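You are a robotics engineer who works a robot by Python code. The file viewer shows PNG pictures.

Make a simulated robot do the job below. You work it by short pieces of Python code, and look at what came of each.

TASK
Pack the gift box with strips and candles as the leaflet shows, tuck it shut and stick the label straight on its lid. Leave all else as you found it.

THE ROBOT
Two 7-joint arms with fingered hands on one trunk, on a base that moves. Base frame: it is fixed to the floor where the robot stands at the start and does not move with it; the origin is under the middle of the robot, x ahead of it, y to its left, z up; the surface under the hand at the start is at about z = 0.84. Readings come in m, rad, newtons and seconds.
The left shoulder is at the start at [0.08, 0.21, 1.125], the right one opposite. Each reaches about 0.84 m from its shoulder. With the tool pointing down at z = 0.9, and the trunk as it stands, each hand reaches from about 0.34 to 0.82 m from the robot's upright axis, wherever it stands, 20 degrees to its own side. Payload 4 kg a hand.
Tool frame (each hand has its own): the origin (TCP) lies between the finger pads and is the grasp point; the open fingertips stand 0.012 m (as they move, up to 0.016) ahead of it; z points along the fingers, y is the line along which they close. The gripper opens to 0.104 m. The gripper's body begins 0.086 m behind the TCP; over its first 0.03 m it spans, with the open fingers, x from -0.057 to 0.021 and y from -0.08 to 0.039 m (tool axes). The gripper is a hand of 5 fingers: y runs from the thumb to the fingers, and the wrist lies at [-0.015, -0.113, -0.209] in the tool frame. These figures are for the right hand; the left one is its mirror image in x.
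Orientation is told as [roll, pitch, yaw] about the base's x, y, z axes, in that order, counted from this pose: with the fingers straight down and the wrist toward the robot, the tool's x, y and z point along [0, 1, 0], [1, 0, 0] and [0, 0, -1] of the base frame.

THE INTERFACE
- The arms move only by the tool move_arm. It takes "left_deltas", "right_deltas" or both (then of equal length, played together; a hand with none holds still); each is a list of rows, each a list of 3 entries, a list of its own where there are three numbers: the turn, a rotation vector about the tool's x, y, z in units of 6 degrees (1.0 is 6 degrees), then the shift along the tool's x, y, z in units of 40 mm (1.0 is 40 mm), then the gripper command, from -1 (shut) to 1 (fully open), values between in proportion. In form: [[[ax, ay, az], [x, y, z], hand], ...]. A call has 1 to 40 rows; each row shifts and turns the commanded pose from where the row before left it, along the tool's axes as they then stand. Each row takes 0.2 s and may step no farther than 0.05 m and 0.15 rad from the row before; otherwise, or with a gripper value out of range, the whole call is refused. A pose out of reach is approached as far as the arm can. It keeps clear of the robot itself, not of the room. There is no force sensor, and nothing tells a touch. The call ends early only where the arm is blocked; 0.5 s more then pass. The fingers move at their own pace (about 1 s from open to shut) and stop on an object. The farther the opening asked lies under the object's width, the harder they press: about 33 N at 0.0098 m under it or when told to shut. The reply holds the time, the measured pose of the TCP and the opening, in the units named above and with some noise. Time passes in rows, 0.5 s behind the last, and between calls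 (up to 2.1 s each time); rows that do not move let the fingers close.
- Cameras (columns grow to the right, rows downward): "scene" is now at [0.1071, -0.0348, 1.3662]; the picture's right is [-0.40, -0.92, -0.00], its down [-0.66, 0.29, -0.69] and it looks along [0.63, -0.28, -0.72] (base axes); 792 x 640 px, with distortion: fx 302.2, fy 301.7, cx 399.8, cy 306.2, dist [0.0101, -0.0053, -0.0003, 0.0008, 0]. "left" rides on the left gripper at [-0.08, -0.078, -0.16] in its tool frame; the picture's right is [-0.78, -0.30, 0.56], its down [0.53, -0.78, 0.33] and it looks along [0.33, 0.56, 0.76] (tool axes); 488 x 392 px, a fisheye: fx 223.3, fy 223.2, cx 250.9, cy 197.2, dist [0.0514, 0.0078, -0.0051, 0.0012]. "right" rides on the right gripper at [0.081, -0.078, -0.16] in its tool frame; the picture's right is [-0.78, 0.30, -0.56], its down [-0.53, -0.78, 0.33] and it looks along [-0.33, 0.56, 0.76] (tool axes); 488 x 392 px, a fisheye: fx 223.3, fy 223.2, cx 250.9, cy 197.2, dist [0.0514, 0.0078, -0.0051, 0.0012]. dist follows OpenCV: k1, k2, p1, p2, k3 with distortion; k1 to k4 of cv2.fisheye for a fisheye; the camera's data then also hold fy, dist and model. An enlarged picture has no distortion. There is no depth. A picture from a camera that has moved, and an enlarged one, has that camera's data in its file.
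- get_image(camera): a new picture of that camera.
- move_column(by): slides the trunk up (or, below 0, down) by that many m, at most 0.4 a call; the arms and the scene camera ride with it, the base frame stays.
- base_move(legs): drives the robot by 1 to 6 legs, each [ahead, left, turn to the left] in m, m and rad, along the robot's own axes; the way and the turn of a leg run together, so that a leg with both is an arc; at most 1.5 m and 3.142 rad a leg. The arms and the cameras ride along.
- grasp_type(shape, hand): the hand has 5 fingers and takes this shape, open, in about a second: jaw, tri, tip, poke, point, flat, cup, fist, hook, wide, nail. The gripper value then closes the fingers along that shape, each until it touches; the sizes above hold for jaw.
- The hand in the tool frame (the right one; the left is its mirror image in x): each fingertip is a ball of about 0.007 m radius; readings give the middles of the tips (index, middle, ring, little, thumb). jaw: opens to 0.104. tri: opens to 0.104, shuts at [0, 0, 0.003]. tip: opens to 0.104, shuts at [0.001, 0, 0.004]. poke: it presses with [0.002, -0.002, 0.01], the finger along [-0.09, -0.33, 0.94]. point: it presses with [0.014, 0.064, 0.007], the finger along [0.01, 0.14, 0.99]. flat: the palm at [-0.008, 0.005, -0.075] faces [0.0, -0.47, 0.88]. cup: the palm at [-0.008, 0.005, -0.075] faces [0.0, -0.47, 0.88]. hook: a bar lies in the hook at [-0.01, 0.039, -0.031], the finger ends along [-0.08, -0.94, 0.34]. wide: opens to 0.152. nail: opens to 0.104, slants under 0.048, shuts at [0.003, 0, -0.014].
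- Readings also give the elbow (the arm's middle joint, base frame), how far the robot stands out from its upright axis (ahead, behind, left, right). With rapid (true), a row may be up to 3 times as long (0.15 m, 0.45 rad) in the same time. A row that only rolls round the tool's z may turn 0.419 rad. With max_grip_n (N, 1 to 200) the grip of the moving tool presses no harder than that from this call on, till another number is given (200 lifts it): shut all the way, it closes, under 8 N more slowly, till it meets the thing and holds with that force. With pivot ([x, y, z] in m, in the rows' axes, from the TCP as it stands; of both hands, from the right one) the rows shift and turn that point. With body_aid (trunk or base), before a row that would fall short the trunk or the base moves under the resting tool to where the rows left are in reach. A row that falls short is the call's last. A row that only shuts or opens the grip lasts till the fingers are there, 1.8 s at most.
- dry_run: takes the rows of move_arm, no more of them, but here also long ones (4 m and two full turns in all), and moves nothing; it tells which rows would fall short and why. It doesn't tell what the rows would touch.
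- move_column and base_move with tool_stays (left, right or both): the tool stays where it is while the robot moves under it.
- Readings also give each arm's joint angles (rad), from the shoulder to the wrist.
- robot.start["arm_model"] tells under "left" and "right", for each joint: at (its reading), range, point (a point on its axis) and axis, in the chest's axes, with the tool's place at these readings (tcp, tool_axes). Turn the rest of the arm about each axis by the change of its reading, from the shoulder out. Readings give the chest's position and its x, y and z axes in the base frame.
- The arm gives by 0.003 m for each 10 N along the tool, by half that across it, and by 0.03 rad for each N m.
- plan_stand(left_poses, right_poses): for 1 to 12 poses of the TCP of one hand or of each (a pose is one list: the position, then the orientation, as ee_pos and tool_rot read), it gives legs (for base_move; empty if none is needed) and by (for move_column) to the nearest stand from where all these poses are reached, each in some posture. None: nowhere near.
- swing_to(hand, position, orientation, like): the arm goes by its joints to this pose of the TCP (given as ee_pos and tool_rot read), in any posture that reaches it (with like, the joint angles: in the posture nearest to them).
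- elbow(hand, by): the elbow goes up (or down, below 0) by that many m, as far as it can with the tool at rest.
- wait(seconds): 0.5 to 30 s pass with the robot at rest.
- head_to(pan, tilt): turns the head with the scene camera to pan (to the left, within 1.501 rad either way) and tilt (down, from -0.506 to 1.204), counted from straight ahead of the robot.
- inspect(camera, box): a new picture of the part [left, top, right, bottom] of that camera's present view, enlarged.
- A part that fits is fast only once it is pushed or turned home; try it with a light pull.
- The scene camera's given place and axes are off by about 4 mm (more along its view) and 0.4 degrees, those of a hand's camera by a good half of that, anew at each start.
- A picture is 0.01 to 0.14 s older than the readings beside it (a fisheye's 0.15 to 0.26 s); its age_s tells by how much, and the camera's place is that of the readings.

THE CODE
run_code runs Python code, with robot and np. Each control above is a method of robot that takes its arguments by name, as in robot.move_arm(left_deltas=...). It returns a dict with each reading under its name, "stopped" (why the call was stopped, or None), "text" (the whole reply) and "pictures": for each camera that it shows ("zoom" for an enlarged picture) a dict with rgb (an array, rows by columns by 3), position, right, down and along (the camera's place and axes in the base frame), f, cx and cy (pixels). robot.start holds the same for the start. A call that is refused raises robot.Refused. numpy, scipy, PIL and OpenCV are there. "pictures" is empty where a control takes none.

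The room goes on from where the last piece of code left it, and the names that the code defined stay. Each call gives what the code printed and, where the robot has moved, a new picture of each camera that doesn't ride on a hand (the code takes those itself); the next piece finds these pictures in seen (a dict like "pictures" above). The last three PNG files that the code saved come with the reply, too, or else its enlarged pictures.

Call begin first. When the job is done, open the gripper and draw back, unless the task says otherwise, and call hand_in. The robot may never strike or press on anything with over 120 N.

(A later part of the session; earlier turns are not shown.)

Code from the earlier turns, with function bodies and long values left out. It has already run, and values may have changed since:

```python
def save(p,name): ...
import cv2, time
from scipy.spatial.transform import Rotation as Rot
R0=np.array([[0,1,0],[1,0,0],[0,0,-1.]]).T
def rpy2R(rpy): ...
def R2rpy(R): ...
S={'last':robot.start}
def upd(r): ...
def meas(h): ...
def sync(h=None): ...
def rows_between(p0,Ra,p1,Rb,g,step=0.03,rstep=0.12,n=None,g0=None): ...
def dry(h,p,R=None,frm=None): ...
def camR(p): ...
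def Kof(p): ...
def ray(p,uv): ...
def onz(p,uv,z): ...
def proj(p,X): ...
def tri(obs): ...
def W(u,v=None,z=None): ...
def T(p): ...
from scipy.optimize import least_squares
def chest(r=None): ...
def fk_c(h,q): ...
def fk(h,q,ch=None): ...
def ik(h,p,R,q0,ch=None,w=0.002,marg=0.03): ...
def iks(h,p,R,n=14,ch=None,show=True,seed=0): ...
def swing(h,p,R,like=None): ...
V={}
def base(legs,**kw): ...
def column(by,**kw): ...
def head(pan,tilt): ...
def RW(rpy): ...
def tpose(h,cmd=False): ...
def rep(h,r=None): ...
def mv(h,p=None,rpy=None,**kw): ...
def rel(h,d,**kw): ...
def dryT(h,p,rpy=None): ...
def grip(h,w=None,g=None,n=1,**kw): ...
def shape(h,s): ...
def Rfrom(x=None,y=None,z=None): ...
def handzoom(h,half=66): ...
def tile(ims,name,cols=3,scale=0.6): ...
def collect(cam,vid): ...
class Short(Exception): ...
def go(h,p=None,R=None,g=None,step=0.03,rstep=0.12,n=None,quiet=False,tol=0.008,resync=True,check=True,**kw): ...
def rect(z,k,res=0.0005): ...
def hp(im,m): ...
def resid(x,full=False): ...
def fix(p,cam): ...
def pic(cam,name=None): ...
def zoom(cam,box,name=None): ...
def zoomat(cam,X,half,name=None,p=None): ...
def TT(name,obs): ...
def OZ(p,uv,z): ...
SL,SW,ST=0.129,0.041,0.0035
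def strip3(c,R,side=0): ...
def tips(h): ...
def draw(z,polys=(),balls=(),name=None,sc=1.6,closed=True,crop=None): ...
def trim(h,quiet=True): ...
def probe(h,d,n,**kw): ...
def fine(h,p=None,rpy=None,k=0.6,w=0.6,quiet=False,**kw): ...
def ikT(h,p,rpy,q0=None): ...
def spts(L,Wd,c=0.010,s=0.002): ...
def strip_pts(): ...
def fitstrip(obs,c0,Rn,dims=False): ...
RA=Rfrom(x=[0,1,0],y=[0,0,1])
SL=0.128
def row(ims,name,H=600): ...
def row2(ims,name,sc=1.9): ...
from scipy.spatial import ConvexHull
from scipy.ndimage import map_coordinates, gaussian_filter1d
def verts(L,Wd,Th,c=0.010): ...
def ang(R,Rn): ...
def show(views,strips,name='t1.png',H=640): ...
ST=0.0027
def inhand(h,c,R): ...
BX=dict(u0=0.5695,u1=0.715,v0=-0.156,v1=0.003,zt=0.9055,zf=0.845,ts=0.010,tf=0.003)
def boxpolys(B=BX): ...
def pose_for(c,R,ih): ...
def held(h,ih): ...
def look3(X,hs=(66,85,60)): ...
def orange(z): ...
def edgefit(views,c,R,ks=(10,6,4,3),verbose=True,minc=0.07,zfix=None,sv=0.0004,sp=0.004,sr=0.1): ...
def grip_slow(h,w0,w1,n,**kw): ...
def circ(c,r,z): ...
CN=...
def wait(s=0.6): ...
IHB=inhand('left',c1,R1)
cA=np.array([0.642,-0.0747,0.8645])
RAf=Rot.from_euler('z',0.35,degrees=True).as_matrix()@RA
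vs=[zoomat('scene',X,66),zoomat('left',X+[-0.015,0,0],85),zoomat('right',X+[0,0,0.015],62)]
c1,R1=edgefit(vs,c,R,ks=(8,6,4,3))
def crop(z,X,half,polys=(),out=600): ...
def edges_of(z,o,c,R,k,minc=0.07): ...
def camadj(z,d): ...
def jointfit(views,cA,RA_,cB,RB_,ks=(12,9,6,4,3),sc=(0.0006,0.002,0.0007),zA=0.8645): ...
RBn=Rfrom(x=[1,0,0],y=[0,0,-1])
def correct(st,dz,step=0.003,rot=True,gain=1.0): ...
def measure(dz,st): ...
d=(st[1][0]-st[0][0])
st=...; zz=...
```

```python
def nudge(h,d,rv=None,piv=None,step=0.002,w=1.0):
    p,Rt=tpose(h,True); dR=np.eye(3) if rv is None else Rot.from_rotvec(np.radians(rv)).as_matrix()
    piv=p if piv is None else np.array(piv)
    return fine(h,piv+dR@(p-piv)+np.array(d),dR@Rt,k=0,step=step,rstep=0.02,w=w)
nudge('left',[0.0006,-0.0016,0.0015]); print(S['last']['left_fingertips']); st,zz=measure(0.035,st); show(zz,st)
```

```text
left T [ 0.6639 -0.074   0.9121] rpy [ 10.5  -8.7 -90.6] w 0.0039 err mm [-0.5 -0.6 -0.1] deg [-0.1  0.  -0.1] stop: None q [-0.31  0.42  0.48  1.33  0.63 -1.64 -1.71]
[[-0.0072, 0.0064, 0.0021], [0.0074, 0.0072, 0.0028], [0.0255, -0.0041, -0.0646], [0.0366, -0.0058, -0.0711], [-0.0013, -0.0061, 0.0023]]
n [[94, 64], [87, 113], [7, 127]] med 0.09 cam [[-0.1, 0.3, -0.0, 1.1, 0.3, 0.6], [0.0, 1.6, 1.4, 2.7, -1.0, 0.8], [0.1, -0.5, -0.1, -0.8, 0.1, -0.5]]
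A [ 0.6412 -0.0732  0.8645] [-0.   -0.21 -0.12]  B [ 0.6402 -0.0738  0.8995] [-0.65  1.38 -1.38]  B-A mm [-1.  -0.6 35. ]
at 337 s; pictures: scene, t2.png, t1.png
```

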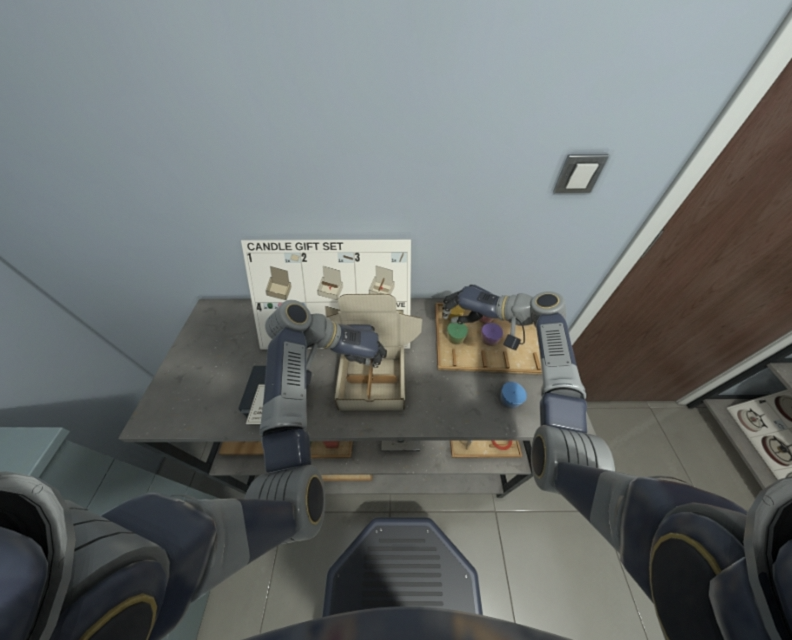

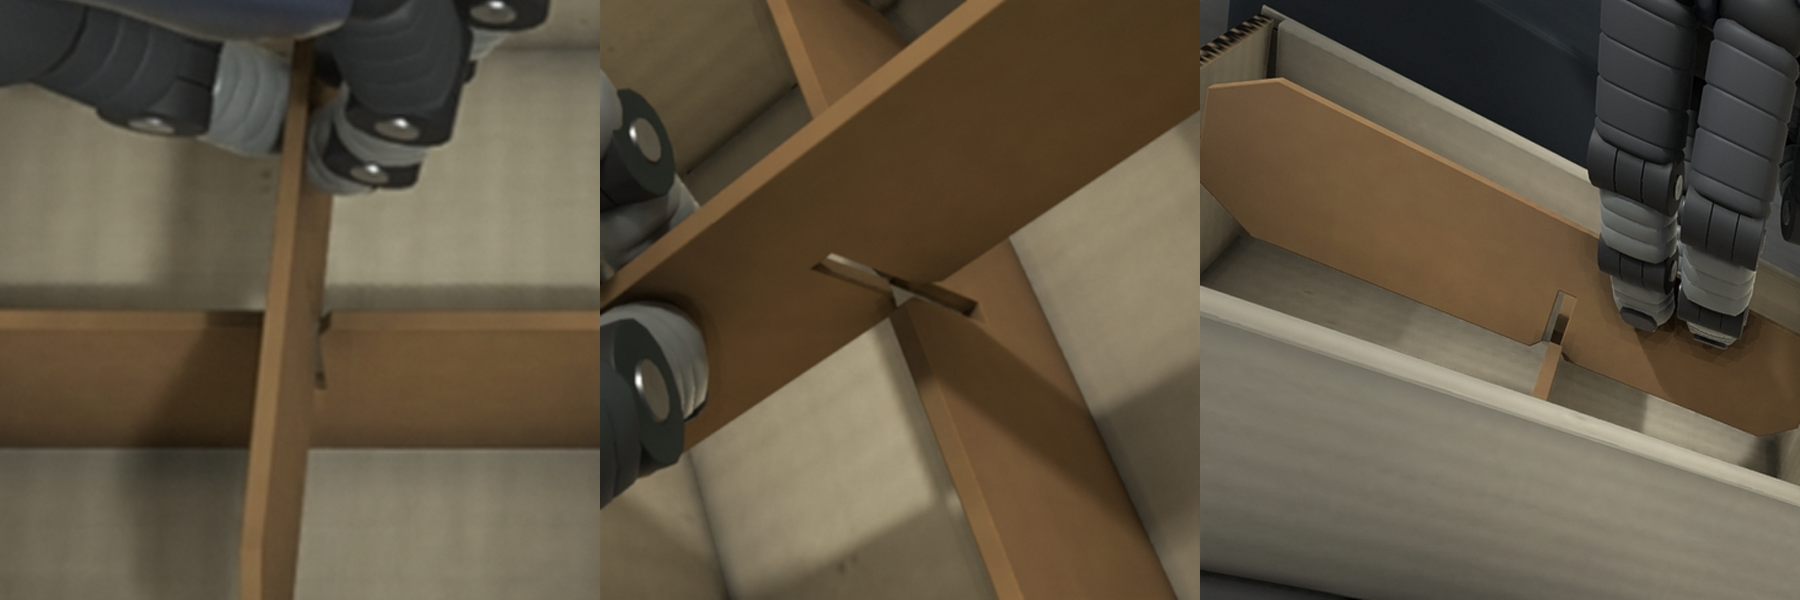

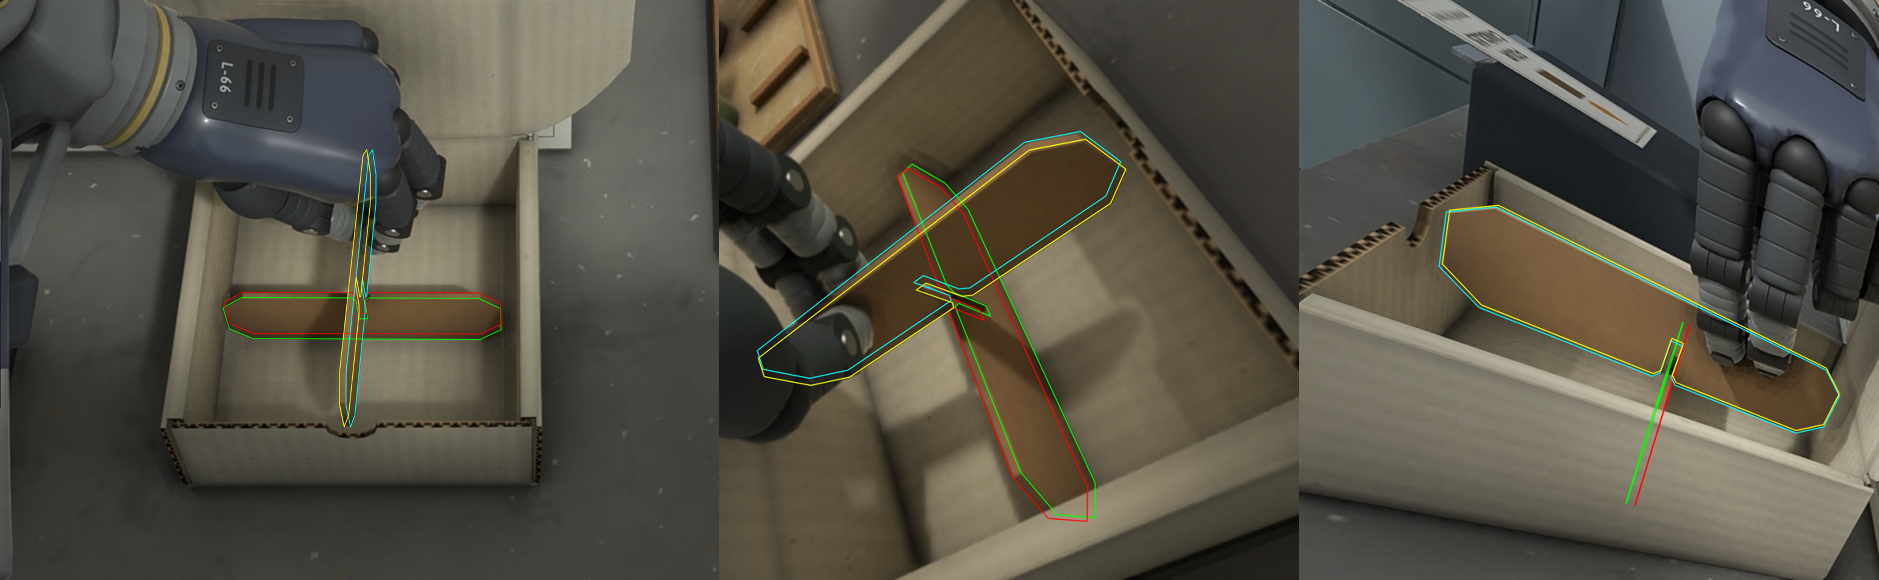

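```python
b=st[1][0]
nudge('left',[0.0013,0.0003,0.0],rv=[0.4,-1.3,1.2],piv=b); st,zz=measure(0.035,st)
d=st[1][0]-st[0][0]
if abs(d[0])<0.001 and abs(d[1])<0.0011:
    nudge('left',[-0.6*d[0],-0.6*d[1],-0.006],step=0.0015); st,zz=measure(0.029,st)
```

```text
left T [ 0.6645 -0.0739  0.9118] rpy [ 11.9  -8.2 -89.3] w 0.0041 err mm [-0.9 -1.2 -0.9] deg [-0.  -0.   0.2] stop: None q [-0.32  0.39  0.48  1.36  0.63 -1.61 -1.7 ]
n [[92, 67], [91, 113], [6, 130]] med 0.09 cam [[-0.1, 0.2, -0.0, 1.0, 0.4, 0.5], [-0.3, 1.7, 1.4, 2.2, -0.6, 1.2], [0.2, -0.5, -0.0, -0.7, 0.0, -0.5]]
A [ 0.6412 -0.0733  0.8645] [ 0.   -0.19 -0.11]  B [ 0.6413 -0.0742  0.8993] [-0.27  0.2   0.52]  B-A mm [ 0.1 -0.9 34.8]
left T [ 0.6659 -0.0728  0.9064] rpy [ 11.9  -8.2 -89.3] w 0.0041 err mm [ 0.6 -0.6 -0.3] deg [-0.  -0.   0.2] stop: None q [-0.32  0.39  0.48  1.35  0.63 -1.6  -1.71]
n [[87, 61], [92, 112], [7, 127]] med 0.09 cam [[-0.0, 0.4, -0.1, 1.8, 0.1, 0.7], [0.7, 2.7, 0.3, 3.0, -1.1, 1.0], [-0.1, -0.9, 0.2, -0.6, 0.2, -0.3]]
A [ 0.6411 -0.0724  0.8644] [-0.02 -0.28 -0.19]  B [ 0.642  -0.0727  0.8926] [-0.5   0.27  0.6 ]  B-A mm [ 0.9 -0.3 28.2]
at 341 s; pictures: scene, t2.png
```

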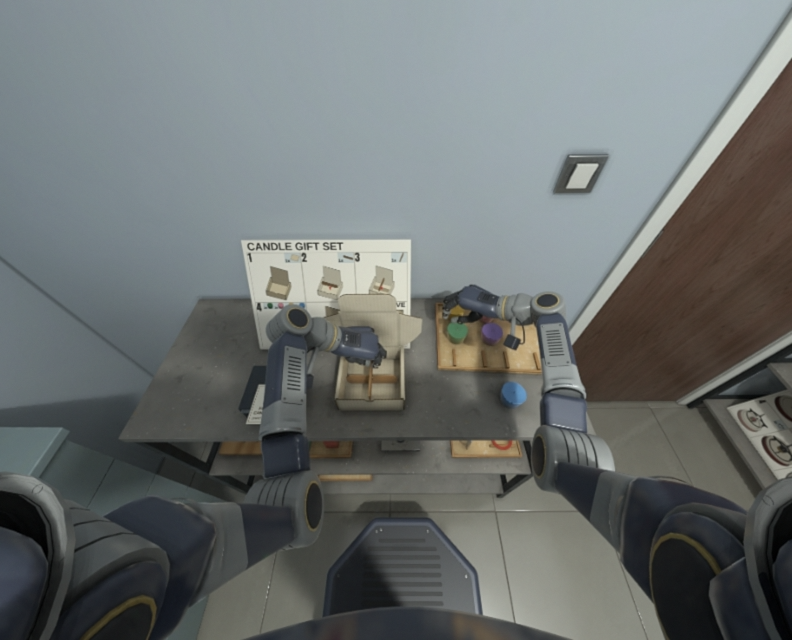

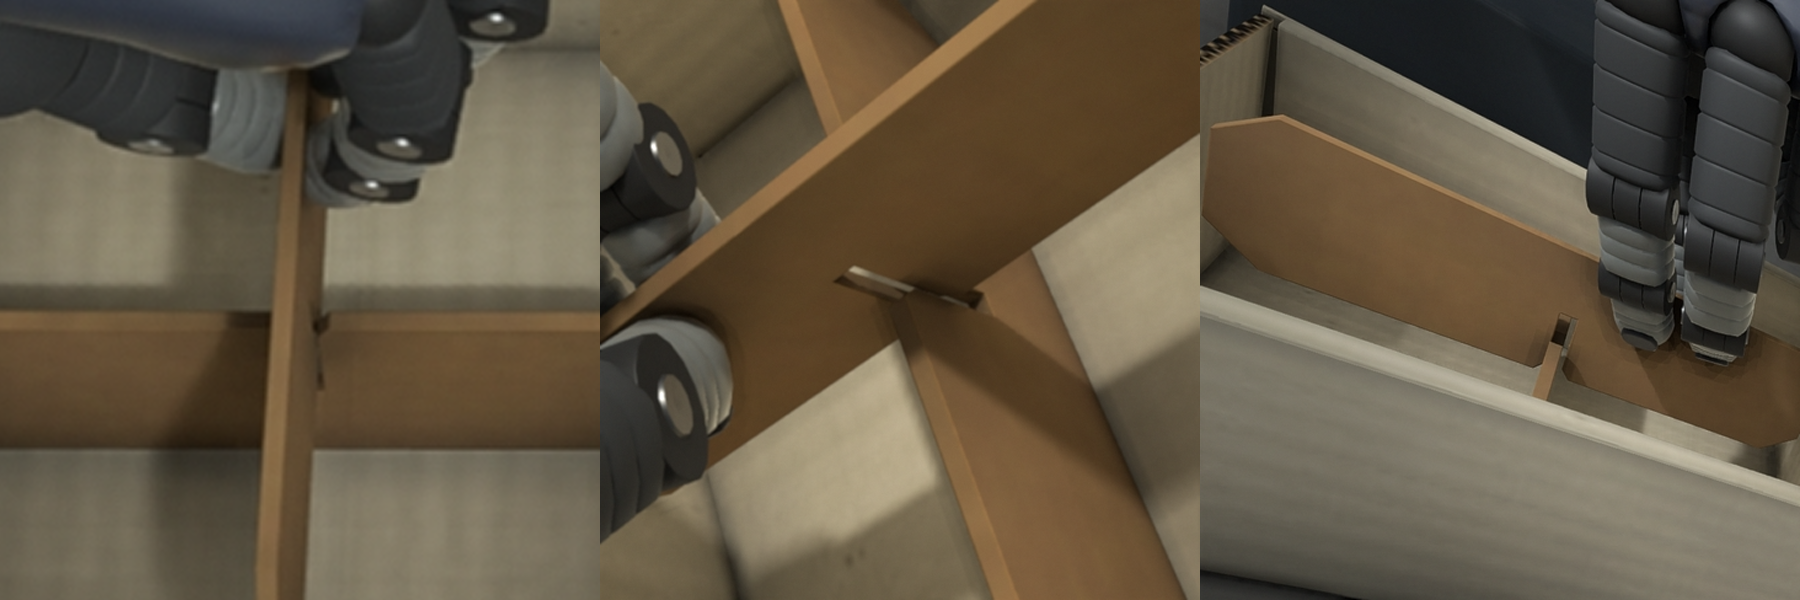

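```python
nudge('left',[-0.0005,0.0001,-0.007],step=0.0015); st,zz=measure(0.021,st)
d=st[1][0]-st[0][0]
if abs(d[0])<0.0012 and abs(d[1])<0.0012:
    nudge('left',[-0.6*d[0],-0.6*d[1],-0.006],step=0.0015); st,zz=measure(0.015,st)
```

```text
left T [ 0.663  -0.0734  0.9   ] rpy [ 11.9  -8.2 -89.3] w 0.0041 err mm [-1.9 -1.4  0.3] deg [-0.  -0.   0.2] stop: None q [-0.32  0.38  0.48  1.33  0.63 -1.58 -1.72]
n [[84, 57], [95, 116], [7, 123]] med 0.11 cam [[-0.0, 0.4, -0.0, 2.0, -0.1, 0.4], [-0.1, 2.9, 1.7, 4.8, 0.2, 2.3], [0.1, -0.9, 0.4, -0.5, -0.2, -0.2]]
A [ 0.6414 -0.0723  0.8642] [-0.04 -0.18 -0.26]  B [ 0.6413 -0.0727  0.8864] [-0.6   0.21  0.54]  B-A mm [-0.1 -0.3 22.2]
left T [ 0.6654 -0.0733  0.8933] rpy [ 11.9  -8.2 -89.3] w 0.0041 err mm [ 0.4 -1.4 -0.4] deg [-0.  -0.   0.2] stop: None q [-0.32  0.38  0.48  1.32  0.63 -1.56 -1.74]
n [[69, 47], [96, 113], [7, 79]] med 0.07 cam [[0.0, 0.5, 0.0, 1.7, -0.2, 1.1], [0.3, 2.4, 2.3, 5.4, 1.2, 1.9], [-0.1, -1.0, -1.0, -2.1, 0.3, -0.4]]
A [ 0.6413 -0.0722  0.8648] [-0.01 -0.27 -0.1 ]  B [ 0.6416 -0.0728  0.8817] [-0.92  0.13  0.61]  B-A mm [ 0.3 -0.6 16.9]
at 346 s; pictures: scene, t2.png
```

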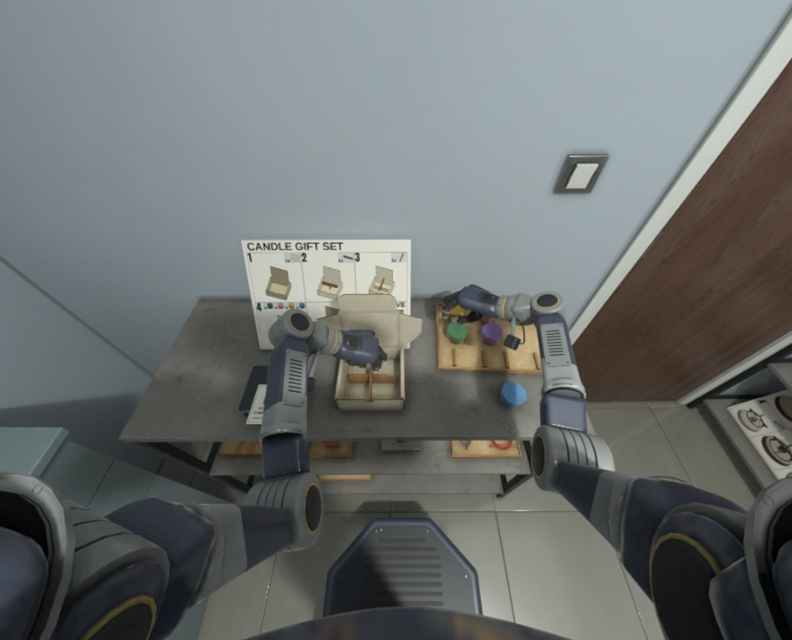

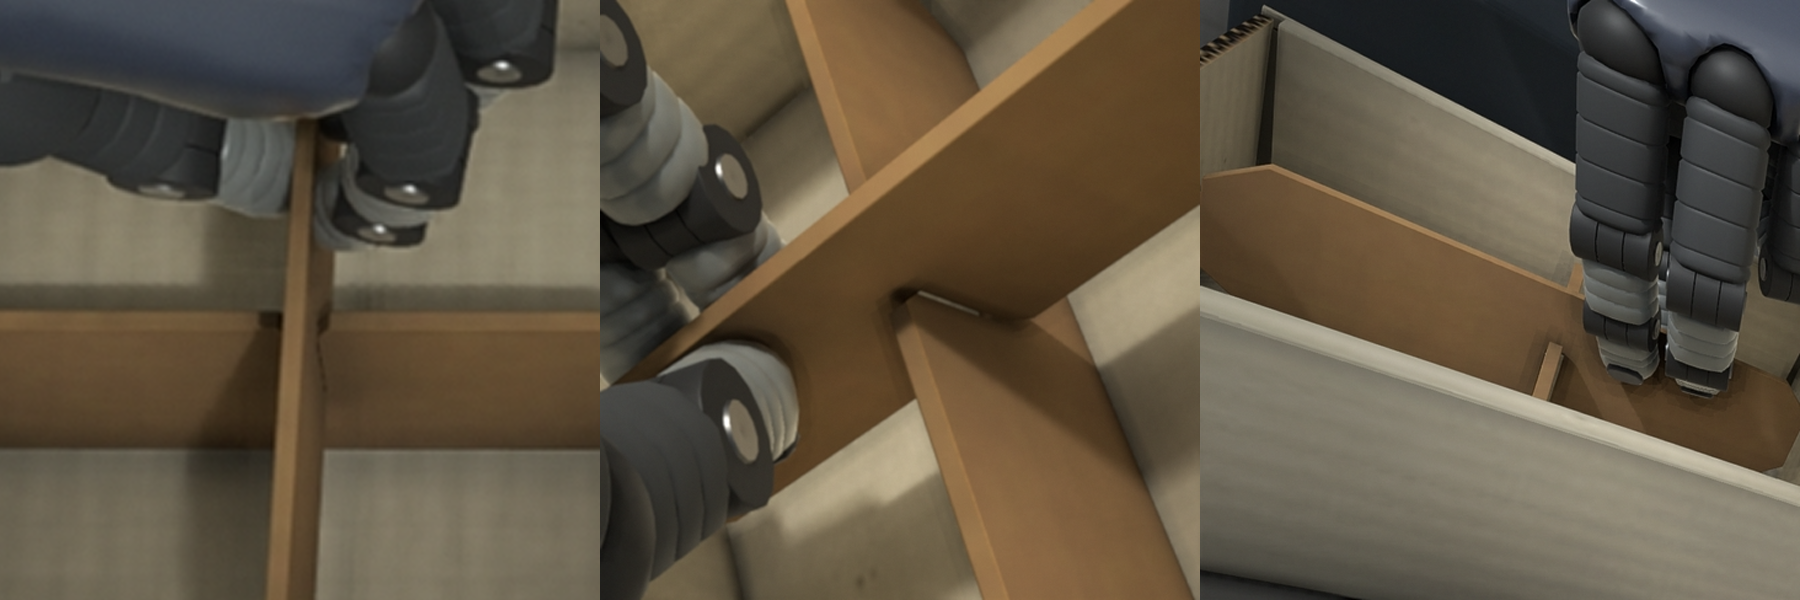

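```python
nudge('left',[-0.0002,0.0002,-0.007],step=0.0015); st,zz=measure(0.009,st)
d=st[1][0]-st[0][0]
if abs(d[0])<0.0013 and abs(d[1])<0.0013 and d[2]<0.0115:
    nudge('left',[-0.5*d[0],-0.5*d[1],-0.006],step=0.0015); st,zz=measure(0.003,st)
```

```text
left T [ 0.6655 -0.0731  0.8868] rpy [ 11.9  -8.2 -89.3] w 0.0045 err mm [ 0.8 -1.5  0.1] deg [-0.  -0.   0.2] stop: None q [-0.32  0.38  0.48  1.3   0.63 -1.55 -1.75]
n [[44, 44], [94, 112], [7, 39]] med 0.11 cam [[-0.1, 0.4, -0.1, 1.3, 0.3, 0.5], [0.3, 1.2, 1.1, 4.6, 1.9, 1.8], [0.1, -0.5, -0.1, -0.7, -0.1, -0.3]]
A [ 0.6413 -0.0731  0.8646] [-0.02 -0.2  -0.06]  B [ 0.6422 -0.0735  0.8734] [-0.43  0.64  1.04]  B-A mm [ 0.9 -0.4  8.8]
left T [ 0.6649 -0.0732  0.8802] rpy [ 11.9  -8.2 -89.3] w 0.0045 err mm [ 0.6 -1.7 -0.5] deg [-0.  -0.   0.2] stop: None q [-0.32  0.37  0.48  1.28  0.64 -1.53 -1.76]
n [[43, 36], [88, 102], [7, 36]] med 0.08 cam [[-0.0, 0.2, -0.1, 0.9, -0.0, 0.3], [0.3, 1.6, -0.1, 3.9, 2.3, 1.5], [0.0, -0.5, -0.2, -0.7, 0.0, -0.1]]
A [ 0.6413 -0.0733  0.8646] [-0.02 -0.63 -0.08]  B [ 0.6412 -0.0738  0.8676] [-0.55  0.56  1.1 ]  B-A mm [-0.1 -0.5  2.9]
at 351 s; pictures: scene, t2.png
```

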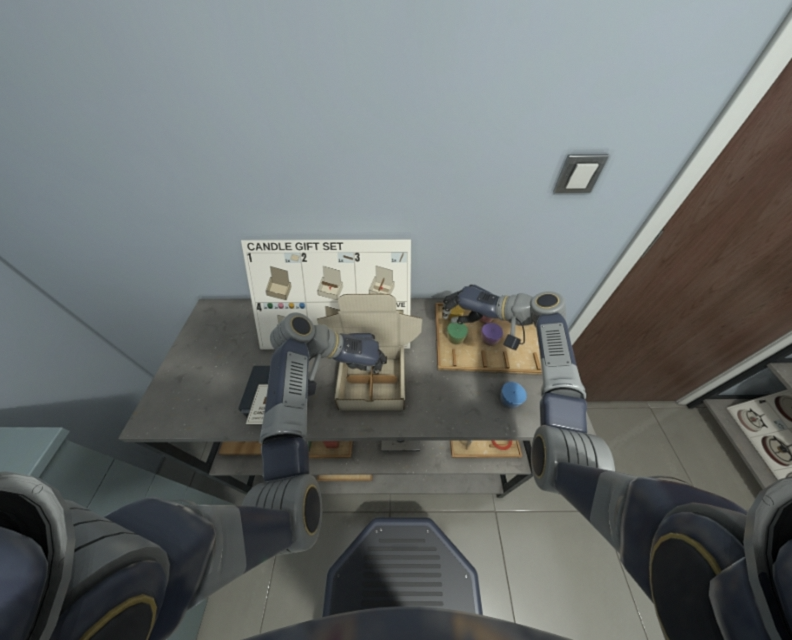

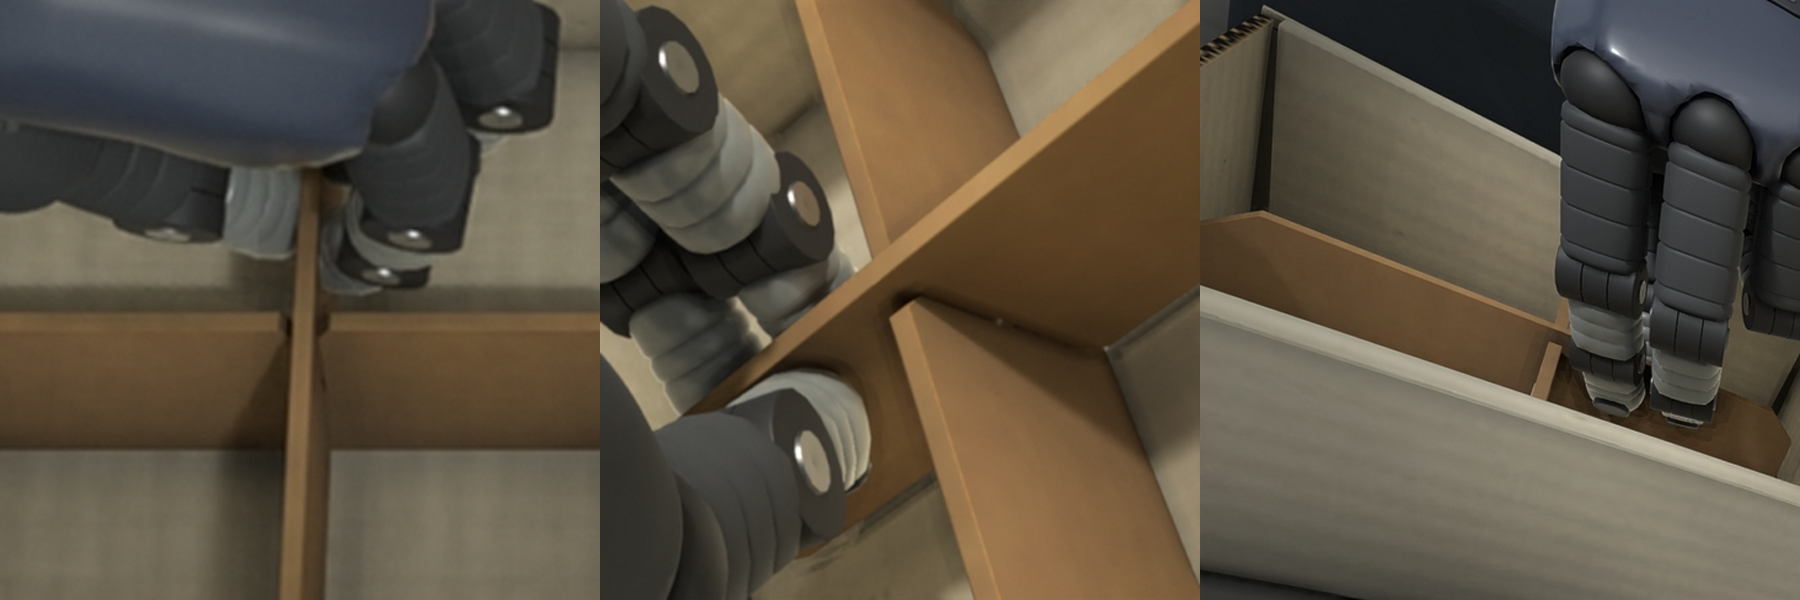

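```python
nudge('left',[0.002,-0.0022,-0.001],rv=[0.3,-0.3,-0.7],piv=st[1][0],step=0.001)
nudge('left',[0,0,-0.003],step=0.001); st[0]=(st[0][0]+[0.002,-0.002,0],st[0][1]); st,zz=measure(0.0,st)
draw(zz[0],boxpolys()[1:3]+[strip3(*st[0],-1),strip3(*st[1],-1)],name='t1.png',sc=1.5)
```

```text
left T [ 0.6664 -0.0761  0.8798] rpy [ 12.2  -8.1 -90.4] w 0.0045 err mm [ 0.2 -2.1 -0.1] deg [-0.2 -0.  -0.1] stop: None q [-0.31  0.38  0.48  1.26  0.64 -1.54 -1.78]
left T [ 0.6671 -0.0753  0.877 ] rpy [ 12.2  -8.1 -90.4] w 0.0045 err mm [ 0.9 -1.3  0.1] deg [-0.2 -0.  -0.1] stop: None q [-0.31  0.38  0.48  1.26  0.64 -1.53 -1.78]
n [[47, 33], [92, 109], [6, 23]] med 0.10 cam [[-0.1, 0.3, -0.1, 0.9, 0.4, 0.5], [0.1, -0.3, 1.0, 2.8, 2.3, 0.8], [0.2, -0.3, -0.2, -0.4, -0.1, -0.4]]
A [ 0.6428 -0.0754  0.8646] [-0.02 -0.47  0.11]  B [ 0.6437 -0.0759  0.8644] [-0.76  0.4   0.09]  B-A mm [ 0.9 -0.5 -0.2]
at 355 s; pictures: scene, t2.png, t1.png
```

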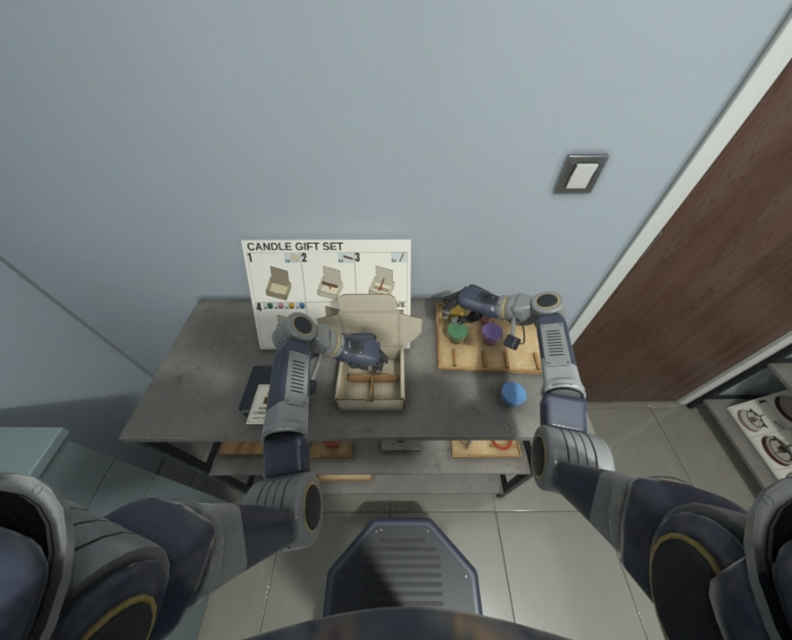

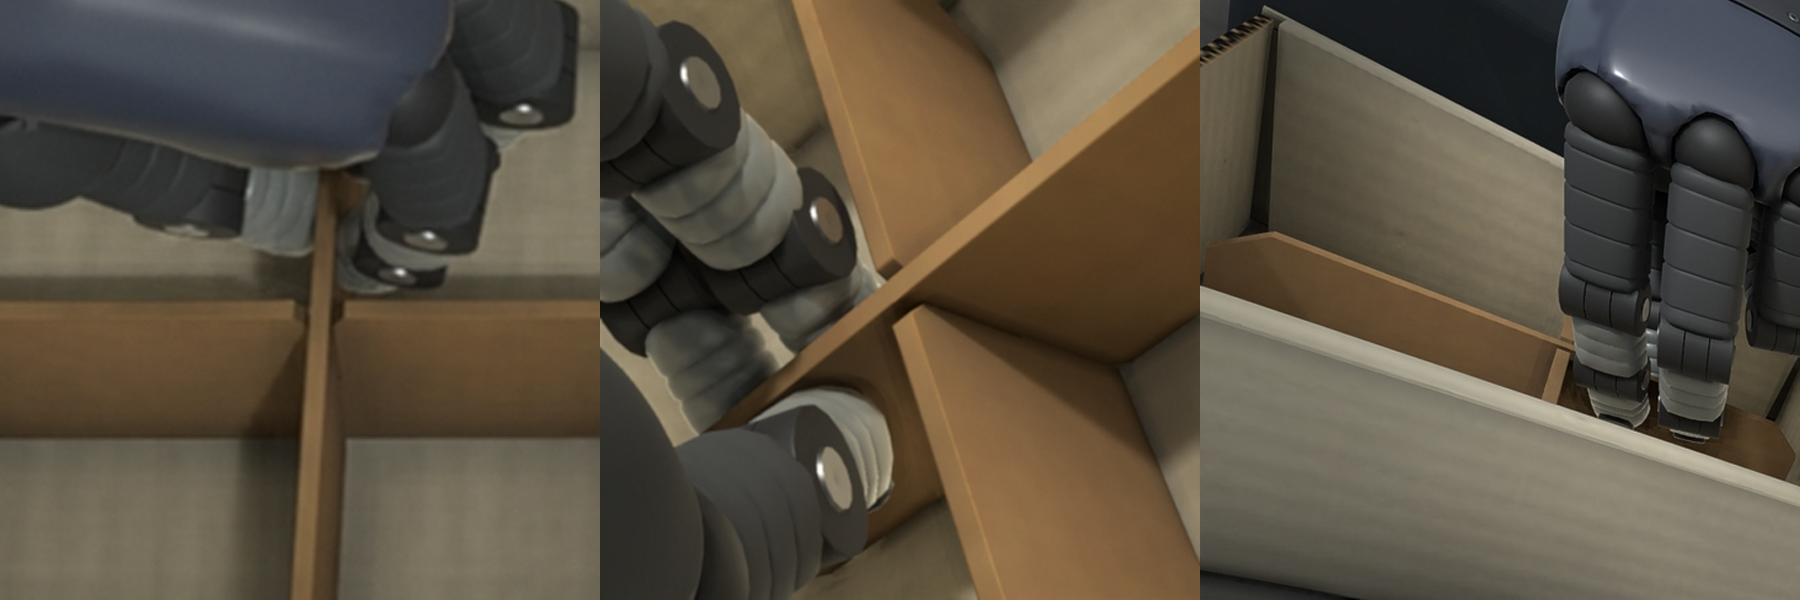

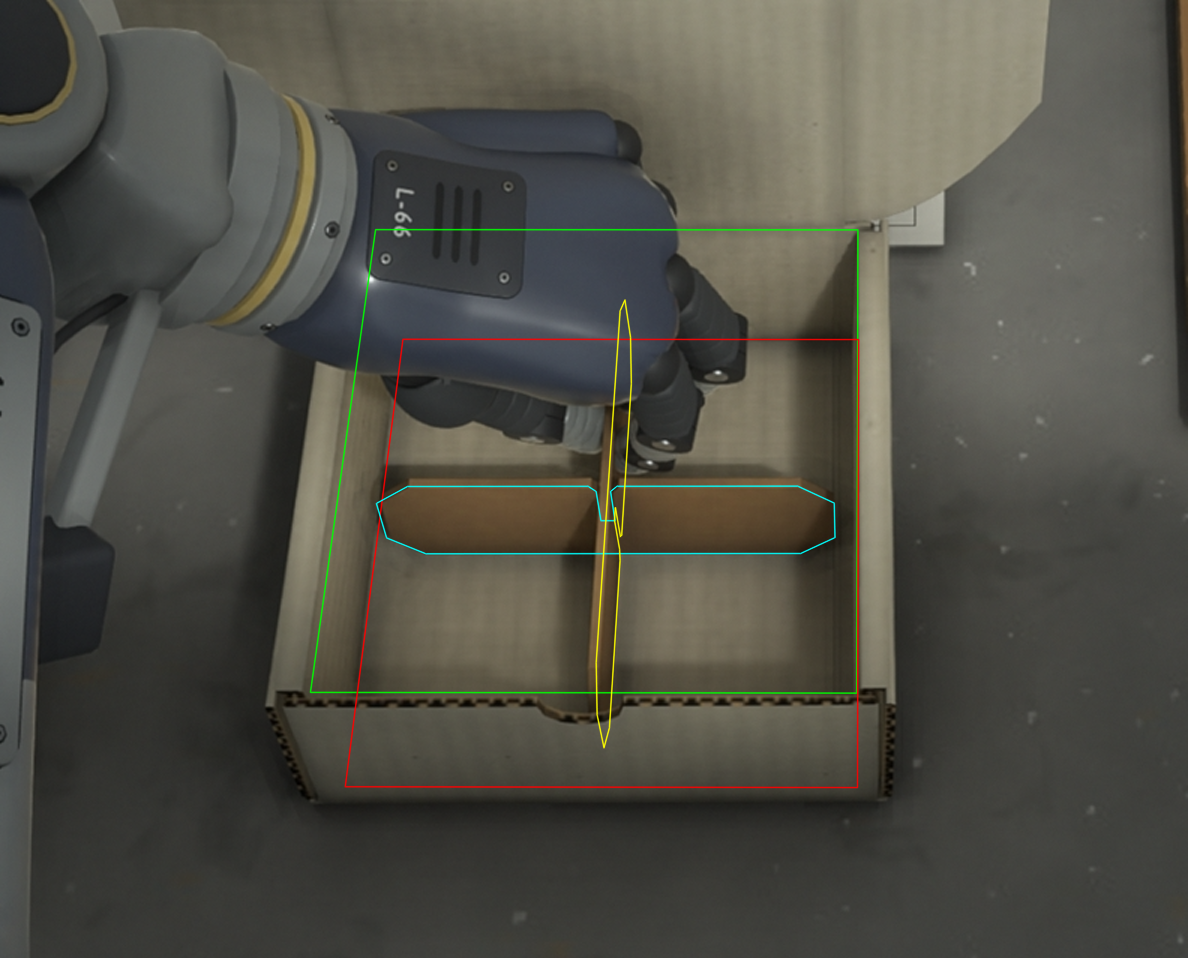

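```python
nudge('left',[0,0,-0.001],step=0.001,w=0.5)
grip_slow('left',0.0,0.018,3); wait(0.5)
fine('left',tpose('left',True)[0]+[0,0,0.05],k=0,step=0.01,w=0)
mv('left',[0.62,-0.02,1.02],[5,-15,-70],quiet=True)
mv('left',[0.60,0.14,1.06],[0,-25,-30]); wait(1.0)
X=np.array([0.642,-0.076,0.875])
zc=zoomat('scene',X,66,'z1.png'); zoomat('left',X,55,'z2.png')
```

```text
left T [ 0.6671 -0.0757  0.8767] rpy [ 12.1  -8.  -90.5] w 0.0044 err mm [ 0.9 -1.7  0.8] deg [-0.1  0.1 -0.3] stop: None q [-0.31  0.38  0.48  1.25  0.64 -1.53 -1.78]
left T [ 0.6666 -0.0767  0.9254] rpy [ 12.1  -7.9 -90.5] w 0.0182 err mm [ 0.4 -2.6 -0.5] deg [-0.   0.1 -0.3] stop: None q [-0.34  0.42  0.51  1.38  0.61 -1.65 -1.69]
left T [0.599  0.1413 1.0578] rpy [ -0.1 -24.6 -30.1] w 0.0182 err mm [-1.   1.3 -2.2] deg [ 0.1  0.4 -0.1] stop: None q [-0.06  0.24  0.96  1.99  0.89 -1.79 -1.07]
at 364 s; pictures: scene, z1.png, z2.png
```

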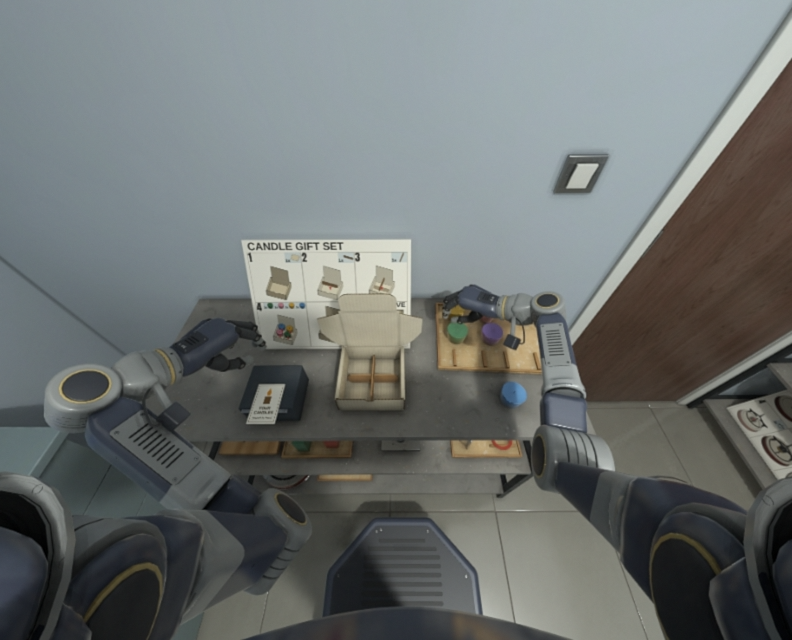

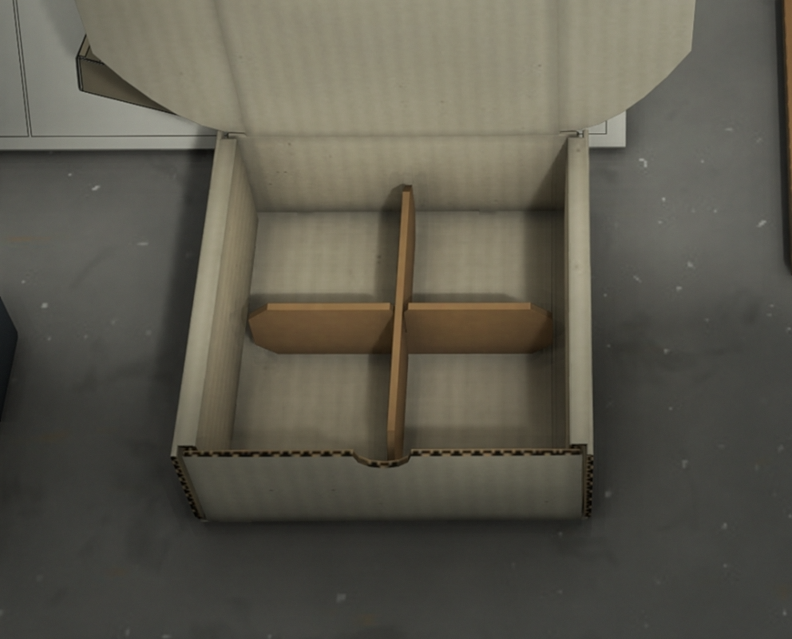

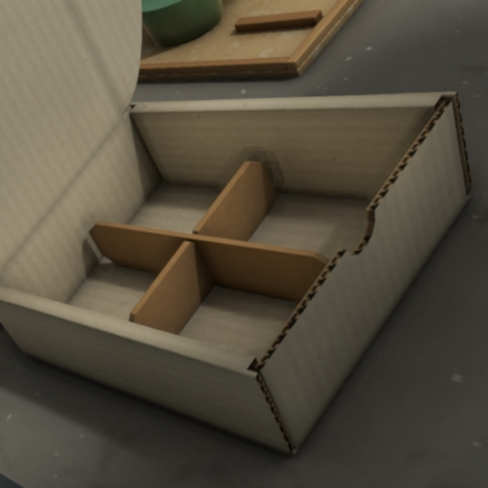

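```python
from scipy.optimize import differential_evolution
def caps(a,b,ra,rb,n=6): return [np.r_[np.array(a)*(1-t)+np.array(b)*t,ra*(1-t)+rb*t] for t in np.linspace(0,1,n)]
def hand_tip(yt,h='right'):
    it=(0,yt,0.0036);idp=(0.002,yt+0.009,-0.0115);ip=(0.006,yt+0.014,-0.0375);im=(0.012,0.034,-0.087)
    tt=(0,-yt,0.003);ti=(0,-yt-0.010,-0.019);tm=(0,-yt-0.011,-0.054);tc=(0,-0.034,-0.11)
    B=caps(it,idp,0.007,0.0075)+caps(idp,ip,0.0075,0.009)+caps(ip,im,0.009,0.009)+caps(tt,ti,0.0078,0.009)+caps(ti,tm,0.009,0.011)+caps(tm,tc,0.013,0.015)
    B+=caps((-0.007,0.034,-0.031),(-0.008,0.005,-0.032),0.009,0.008,4)+caps((-0.007,0.034,-0.031),(-0.007,0.034,-0.085),0.009,0.009,4)
    B+=caps((-0.025,0.028,-0.036),(-0.025,0.0,-0.038),0.009,0.008,4)+caps((-0.025,0.028,-0.036),(-0.025,0.03,-0.088),0.009,0.009,4)
    B+=caps((-0.04,0.022,-0.046),(-0.039,0.0,-0.048),0.008,0.007,3)+caps((-0.04,0.022,-0.046),(-0.042,0.025,-0.092),0.008,0.009,4)
    for x in(0.005,-0.016,-0.04): B+=caps((x,0.022,-0.095),(x*0.8,-0.025,-0.14),0.016,0.02,4)
    B+=caps((-0.015,-0.045,-0.135),(-0.015,-0.113,-0.209),0.036,0.05,4)+[np.array([0.081,-0.078,-0.16,0.024])]
    B=np.array(B)
    if h=='left': B[:,0]*=-1
    return B
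def sdbox(P,lo,hi):
    q=np.maximum(lo-P,P-hi); return np.linalg.norm(np.maximum(q,0),axis=1)+np.minimum(q.max(1),0)
def obst(P,cx):
    b=BX; A=np.array; D=[]
    D.append(sdbox(P,A([b['u0']-0.02,b['v0'],0.8]),A([b['u0']+0.003,b['v1'],b['zt']])))
    D.append(sdbox(P,A([b['u0'],b['v0']-0.02,0.8]),A([b['u1'],b['v0']+0.010,b['zt']])))
    D.append(sdbox(P,A([b['u0'],b['v1']-0.010,0.8]),A([b['u1'],b['v1']+0.02,b['zt']])))
    D.append(sdbox(P,A([0.712,-0.146,0.8]),A([0.9,-0.007,1.097])));D.append(sdbox(P,A([0.712,-0.198,0.905]),A([0.9,0.046,1.03])))
    for ax in(0,1):
        l=np.abs(P[:,ax]-cx[ax]); t=np.abs(P[:,1-ax]-cx[1-ax])-0.0015; z=P[:,2]-0.885
        d2=np.maximum(np.maximum(z,l-0.064),(z+l-0.054)/2**0.5)
        D.append(np.hypot(np.maximum(d2,0),np.maximum(t,0))+np.minimum(np.maximum(d2,t),0))
    return np.array(D)
def graspR(yaw,lean,tilt): return Rot.from_euler('z',yaw,degrees=True).as_matrix()@Rot.from_euler('y',tilt,degrees=True).as_matrix()@Rot.from_euler('x',lean,degrees=True).as_matrix()@R0
CXY=np.array([0.643,-0.076]); HB=hand_tip(0.0345)
def gpose(c,ztop,yaw,lean,tilt,dep=0.003):
    R=graspR(yaw,lean,tilt); m=np.array([c[0],c[1],ztop-dep-0.034*abs(np.sin(np.radians(tilt)))]); return m-R@[0,0,0.0033],R
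def clear(c,ztop,yaw,lean,tilt,cx=CXY,Hm=None):
    Hm=HB if Hm is None else Hm
    p,R=gpose(c,ztop,yaw,lean,tilt); return (obst(p+Hm[:,:3]@R.T,cx)-Hm[:,3])
def best(su,sv,yr,cx=CXY,lmax=35):
    def f(x):
        c=cx+[su*x[0],sv*x[1]]; m=clear(c,0.882+x[2],*x[3:],cx=cx).min()
        return x[2]+6*max(0,0.0003-m)+abs(x[4])*2e-5+abs(x[5])*1e-4
    s=differential_evolution(f,[(0.0305,0.037),(0.0305,0.037),(0,0.03),yr,(-lmax,lmax),(-8,8)],seed=0,maxiter=70,popsize=12,tol=1e-3,polish=False); x=s.x
    print((su,sv),yr,'a',np.round(x[:2]*1000,1),'drop %.1f'%(x[2]*1000),'yaw,lean,tilt',np.round(x[3:],0),'clear %.1f'%(1000*clear(cx+[su*x[0],sv*x[1]],0.882+x[2],*x[3:]).min())); return x
t0=time.time()
for su,sv in[(1,1),(1,-1),(-1,1),(-1,-1)]:
    for yr in[(-90,0),(0,90),(90,170)]: best(su,sv,yr)
print(time.time()-t0)
```

```text
(1, 1) (-90, 0) a [36.4 35.9] drop 2.4 yaw,lean,tilt [-47.  35.  -0.] clear 0.3
(1, 1) (0, 90) a [30.5 30.5] drop 15.3 yaw,lean,tilt [ 37. -18.  -1.] clear 0.3
(1, 1) (90, 170) a [37.  36.3] drop 4.1 yaw,lean,tilt [133. -35.   2.] clear 0.3
(1, -1) (-90, 0) a [30.7 30.5] drop 13.4 yaw,lean,tilt [-40.  26.   0.] clear 0.3
(1, -1) (0, 90) a [36.7 37. ] drop 1.2 yaw,lean,tilt [ 45. -29.  -0.] clear 0.3
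(1, -1) (90, 170) a [33.5 30.8] drop 16.6 yaw,lean,tilt [138. -27.   5.] clear 0.3
(-1, 1) (-90, 0) a [31.4 30.8] drop 11.4 yaw,lean,tilt [-44.   0.   0.] clear 0.3
(-1, 1) (0, 90) a [36.9 36.1] drop 0.9 yaw,lean,tilt [43. 33.  0.] clear 0.3
(-1, 1) (90, 170) a [30.5 31.1] drop 13.2 yaw,lean,tilt [130. -12.  -0.] clear 0.3
(-1, -1) (-90, 0) a [36.4 37. ] drop 0.3 yaw,lean,tilt [-45. -25.  -0.] clear 0.3
(-1, -1) (0, 90) a [31.8 31.1] drop 11.1 yaw,lean,tilt [44.  2.  0.] clear 0.3
(-1, -1) (90, 170) a [30.6 30.5] drop 13.5 yaw,lean,tilt [133.  -5.   0.] clear 0.3
31.48502492904663
at 364 s; pictures: none, as the robot has not moved
```

```python
qn=[0.4,0.4,-0.3,1.6,0.3,-1.2,-0.2]
for nm,su,sv,y,l in[('blue',1,1,-46,33),('yellow',1,-1,45,-29),('pink',-1,1,44,30),('green',-1,-1,-45,-25),('green',-1,-1,-45,-15)]:
    p,R=gpose(CXY+[su*0.0355,sv*0.0355],0.886,y,l,0); print(nm,'clear %.1f'%(1000*clear(CXY+[su*0.0355,sv*0.0355],0.886,y,l,0).min())); ikT('right',list(np.round(p,3).tolist()),R,qn)
    ikT('right',list(np.round(p+[0,0,0.08],3).tolist()),R,qn)
HUE={'blue':105,'yellow':22,'pink':170,'green':68,'purple':133,'red':0}
def cmap(z,n):
    hsv=cv2.cvtColor(np.asarray(z['rgb']).astype('uint8'),cv2.COLOR_RGB2HSV).astype('float32'); d=np.abs((hsv[...,0]-HUE[n]+90)%180-90)
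    s0={'yellow':150,'pink':45}.get(n,60)
    return cv2.GaussianBlur((np.clip((16-d)/6,0,1)*np.clip((hsv[...,1]-s0)/30+0.5,0,1)).astype('float32'),(0,0),0.8)
CR,CRb,CH=0.0283,0.0245,0.038
def fitcandle(n,views,c,ks=(14,8,5,3),free=(1,1,1,0),verbose=True,toponly=False):
    x=np.r_[c,CR].astype(float); x0=x.copy(); M=[cmap(z,n) for z in views]; t=np.linspace(0,2*np.pi,72,endpoint=False); E=np.c_[np.cos(t),np.sin(t),0*t]
    def pts(x): return np.r_[x[:3]+E*x[3],x[:3]+E*(CRb+x[3]-CR)-[0,0,CH]]
    for k in ks:
        D=[]
        for z,m in zip(views,M):
            uv=proj(z,W(pts(x))); h=ConvexHull(uv).vertices; I=[];Q=[]
            for i in h:
                if i>=72: continue
                e=uv[(i+1)%72]-uv[(i-1)%72]; nn=np.array([e[1],-e[0]])/np.linalg.norm(e)
                if nn@(uv[i]-uv[:72].mean(0))<0: nn=-nn
                s=np.arange(-k-3,k+3.01,0.5); P=uv[i]+s[:,None]*nn
                if P.min()<1 or P[:,0].max()>m.shape[1]-2 or P[:,1].max()>m.shape[0]-2: continue
                pr=gaussian_filter1d(map_coordinates(m,[P[:,1],P[:,0]],order=1),1.5); g=-np.gradient(pr); j=6+np.argmax(g[6:-6])
                if pr[j-5]-pr[j+5]<0.5: continue
                I.append(i);Q.append(np.r_[uv[i]+s[j]*nn,nn])
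            D.append((z,np.array(I,int),np.array(Q).reshape(-1,4)))
        def f(y):
            r=[np.zeros(1)]
            for z,I,Q in D:
                if len(I): Xw=W(pts(y)[I]); r.append(((proj(z,Xw)-Q[:,:2])*Q[:,2:]).sum(1)*np.linalg.norm(Xw-z['position'],axis=1)/z['f']/0.0003)
            r=np.concatenate(r); return np.r_[r/(1+r*r)**0.25,(y-x0)/np.where(free,0.005,0.00001)]
        x=least_squares(f,x,x_scale=1e-3).x
    if verbose: print(n,x,[len(d[1]) for d in D])
    return x
for n in('blue','purple'): fitcandle(n,[V['h1'],V['h2']],CN[n]+[0,0,0.002],free=(1,1,1,1))
for n in('yellow','pink','green'): fitcandle(n,[V['h2'],V['a_tray']],CN[n]+[0,0,0.002],free=(1,1,1,0))
```

```text
blue clear 0.4
right [0.677, -0.042, 0.886]  q [-0.54  0.45 -0.55  1.13 -0.58 -1.28  2.18] e 0.0 mm 0.0 deg elbow [ 0.36 -0.31  1.05]
right [0.677, -0.042, 0.966]  q [-0.54  0.5  -0.51  1.34 -0.54 -1.46  2.01] e 0.0 mm 0.0 deg elbow [ 0.37 -0.3   1.05]
yellow clear 0.4
right [0.677, -0.11, 0.886]  q [-0.16  0.36 -0.73  1.36 -0.3  -1.02  0.05] e 0.0 mm 0.0 deg elbow [ 0.34 -0.36  1.04]
right [0.677, -0.11, 0.966]  q [-0.15  0.45 -0.72  1.55 -0.2  -1.26 -0.03] e 0.0 mm 0.0 deg elbow [ 0.37 -0.35  1.05]
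pink clear -0.1
right [0.609, -0.042, 0.886]  q [-0.1   0.39 -0.45  1.21  0.83 -1.06 -0.24] e 0.0 mm 0.0 deg elbow [ 0.35 -0.36  1.04]
right [0.609, -0.042, 0.966]  q [-0.09  0.45 -0.45  1.41  0.78 -1.25 -0.06] e 0.0 mm 0.0 deg elbow [ 0.37 -0.36  1.05]
green clear 0.8
right [0.608, -0.111, 0.886]  q [-0.77  0.82 -0.26  0.63 -0.43 -1.89  1.5 ] e 0.1 mm 0.0 deg elbow [ 0.4  -0.22  1.1 ]
right [0.608, -0.111, 0.966]  q [-1.11  0.89  0.61  0.86 -1.2  -1.89  1.15] e 0.1 mm 0.0 deg elbow [ 0.34 -0.15  1.12]
green clear -1.4
right [0.608, -0.111, 0.886]  q [-0.64  0.69 -0.48  0.9  -0.3  -1.89  1.62] e 0.0 mm 0.0 deg elbow [ 0.4  -0.26  1.08]
right [0.608, -0.111, 0.966]  q [-1.1   0.75  0.44  1.09 -1.01 -1.89  1.21] e 0.1 mm 0.0 deg elbow [ 0.33 -0.19  1.09]
blue [ 0.775  -0.4985  0.882   0.0288] [48, 35]
purple [ 0.7782 -0.4006  0.8851  0.0282] [36, 41]
yellow [ 0.8628 -0.3083  0.8856  0.0283] [37, 39]
pink [ 0.8587 -0.4028  0.8858  0.0283] [40, 39]
green [ 0.7813 -0.3046  0.8856  0.0283] [42, 39]
at 364 s; pictures: none, as the robot has not moved
```

```python
mv('right',[0.74,-0.33,1.0],[0,-20,45],quiet=True)
mv('right',[0.63,-0.40,0.98],[0,-10,0],quiet=True)
shape('right','tip'); grip('right',0.07,quiet=True)
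def hover_fit(n,c,ztop,yaw,lean,scene=True):
    p,R=gpose(c,ztop+0.035,yaw,lean,0); mv('right',p,R,quiet=True); fine('right',w=1.0)
    X=np.r_[c[:2],ztop]; vs=[zoomat('right',X,70)]+([zoomat('scene',X,66)] if scene else [])
    x=fitcandle(n,vs,X,free=(1,1,0,0))
    row([draw(z,[circ(x,x[3],x[2])]) for z in vs],'t1.png',560); return x
xb=hover_fit('blue',[0.60,-0.42],0.880,-46,33)
```

```text
right tip 0.0974 [[-0.0002, 0.058, 0.0029], [-0.0089, -0.0047, -0.0445], [-0.025, -0.0073, -0.0564], [-0.0369, -0.0075, -0.0616], [0.0004, -0.0576, 0.0022]]
right T [ 0.5983 -0.421   0.9154] rpy [ 33.2  -0.1 -45.9] w 0.0684 err mm [-0.4  0.3  0.6] deg [ 0.1 -0.2  0.1] stop: None q [ 0.45 -0.31 -0.06  1.94  0.21 -0.81  0.52]
blue [ 0.6    -0.4176  0.88    0.0283] [42, 32]
at 372 s; pictures: scene, t1.png
```

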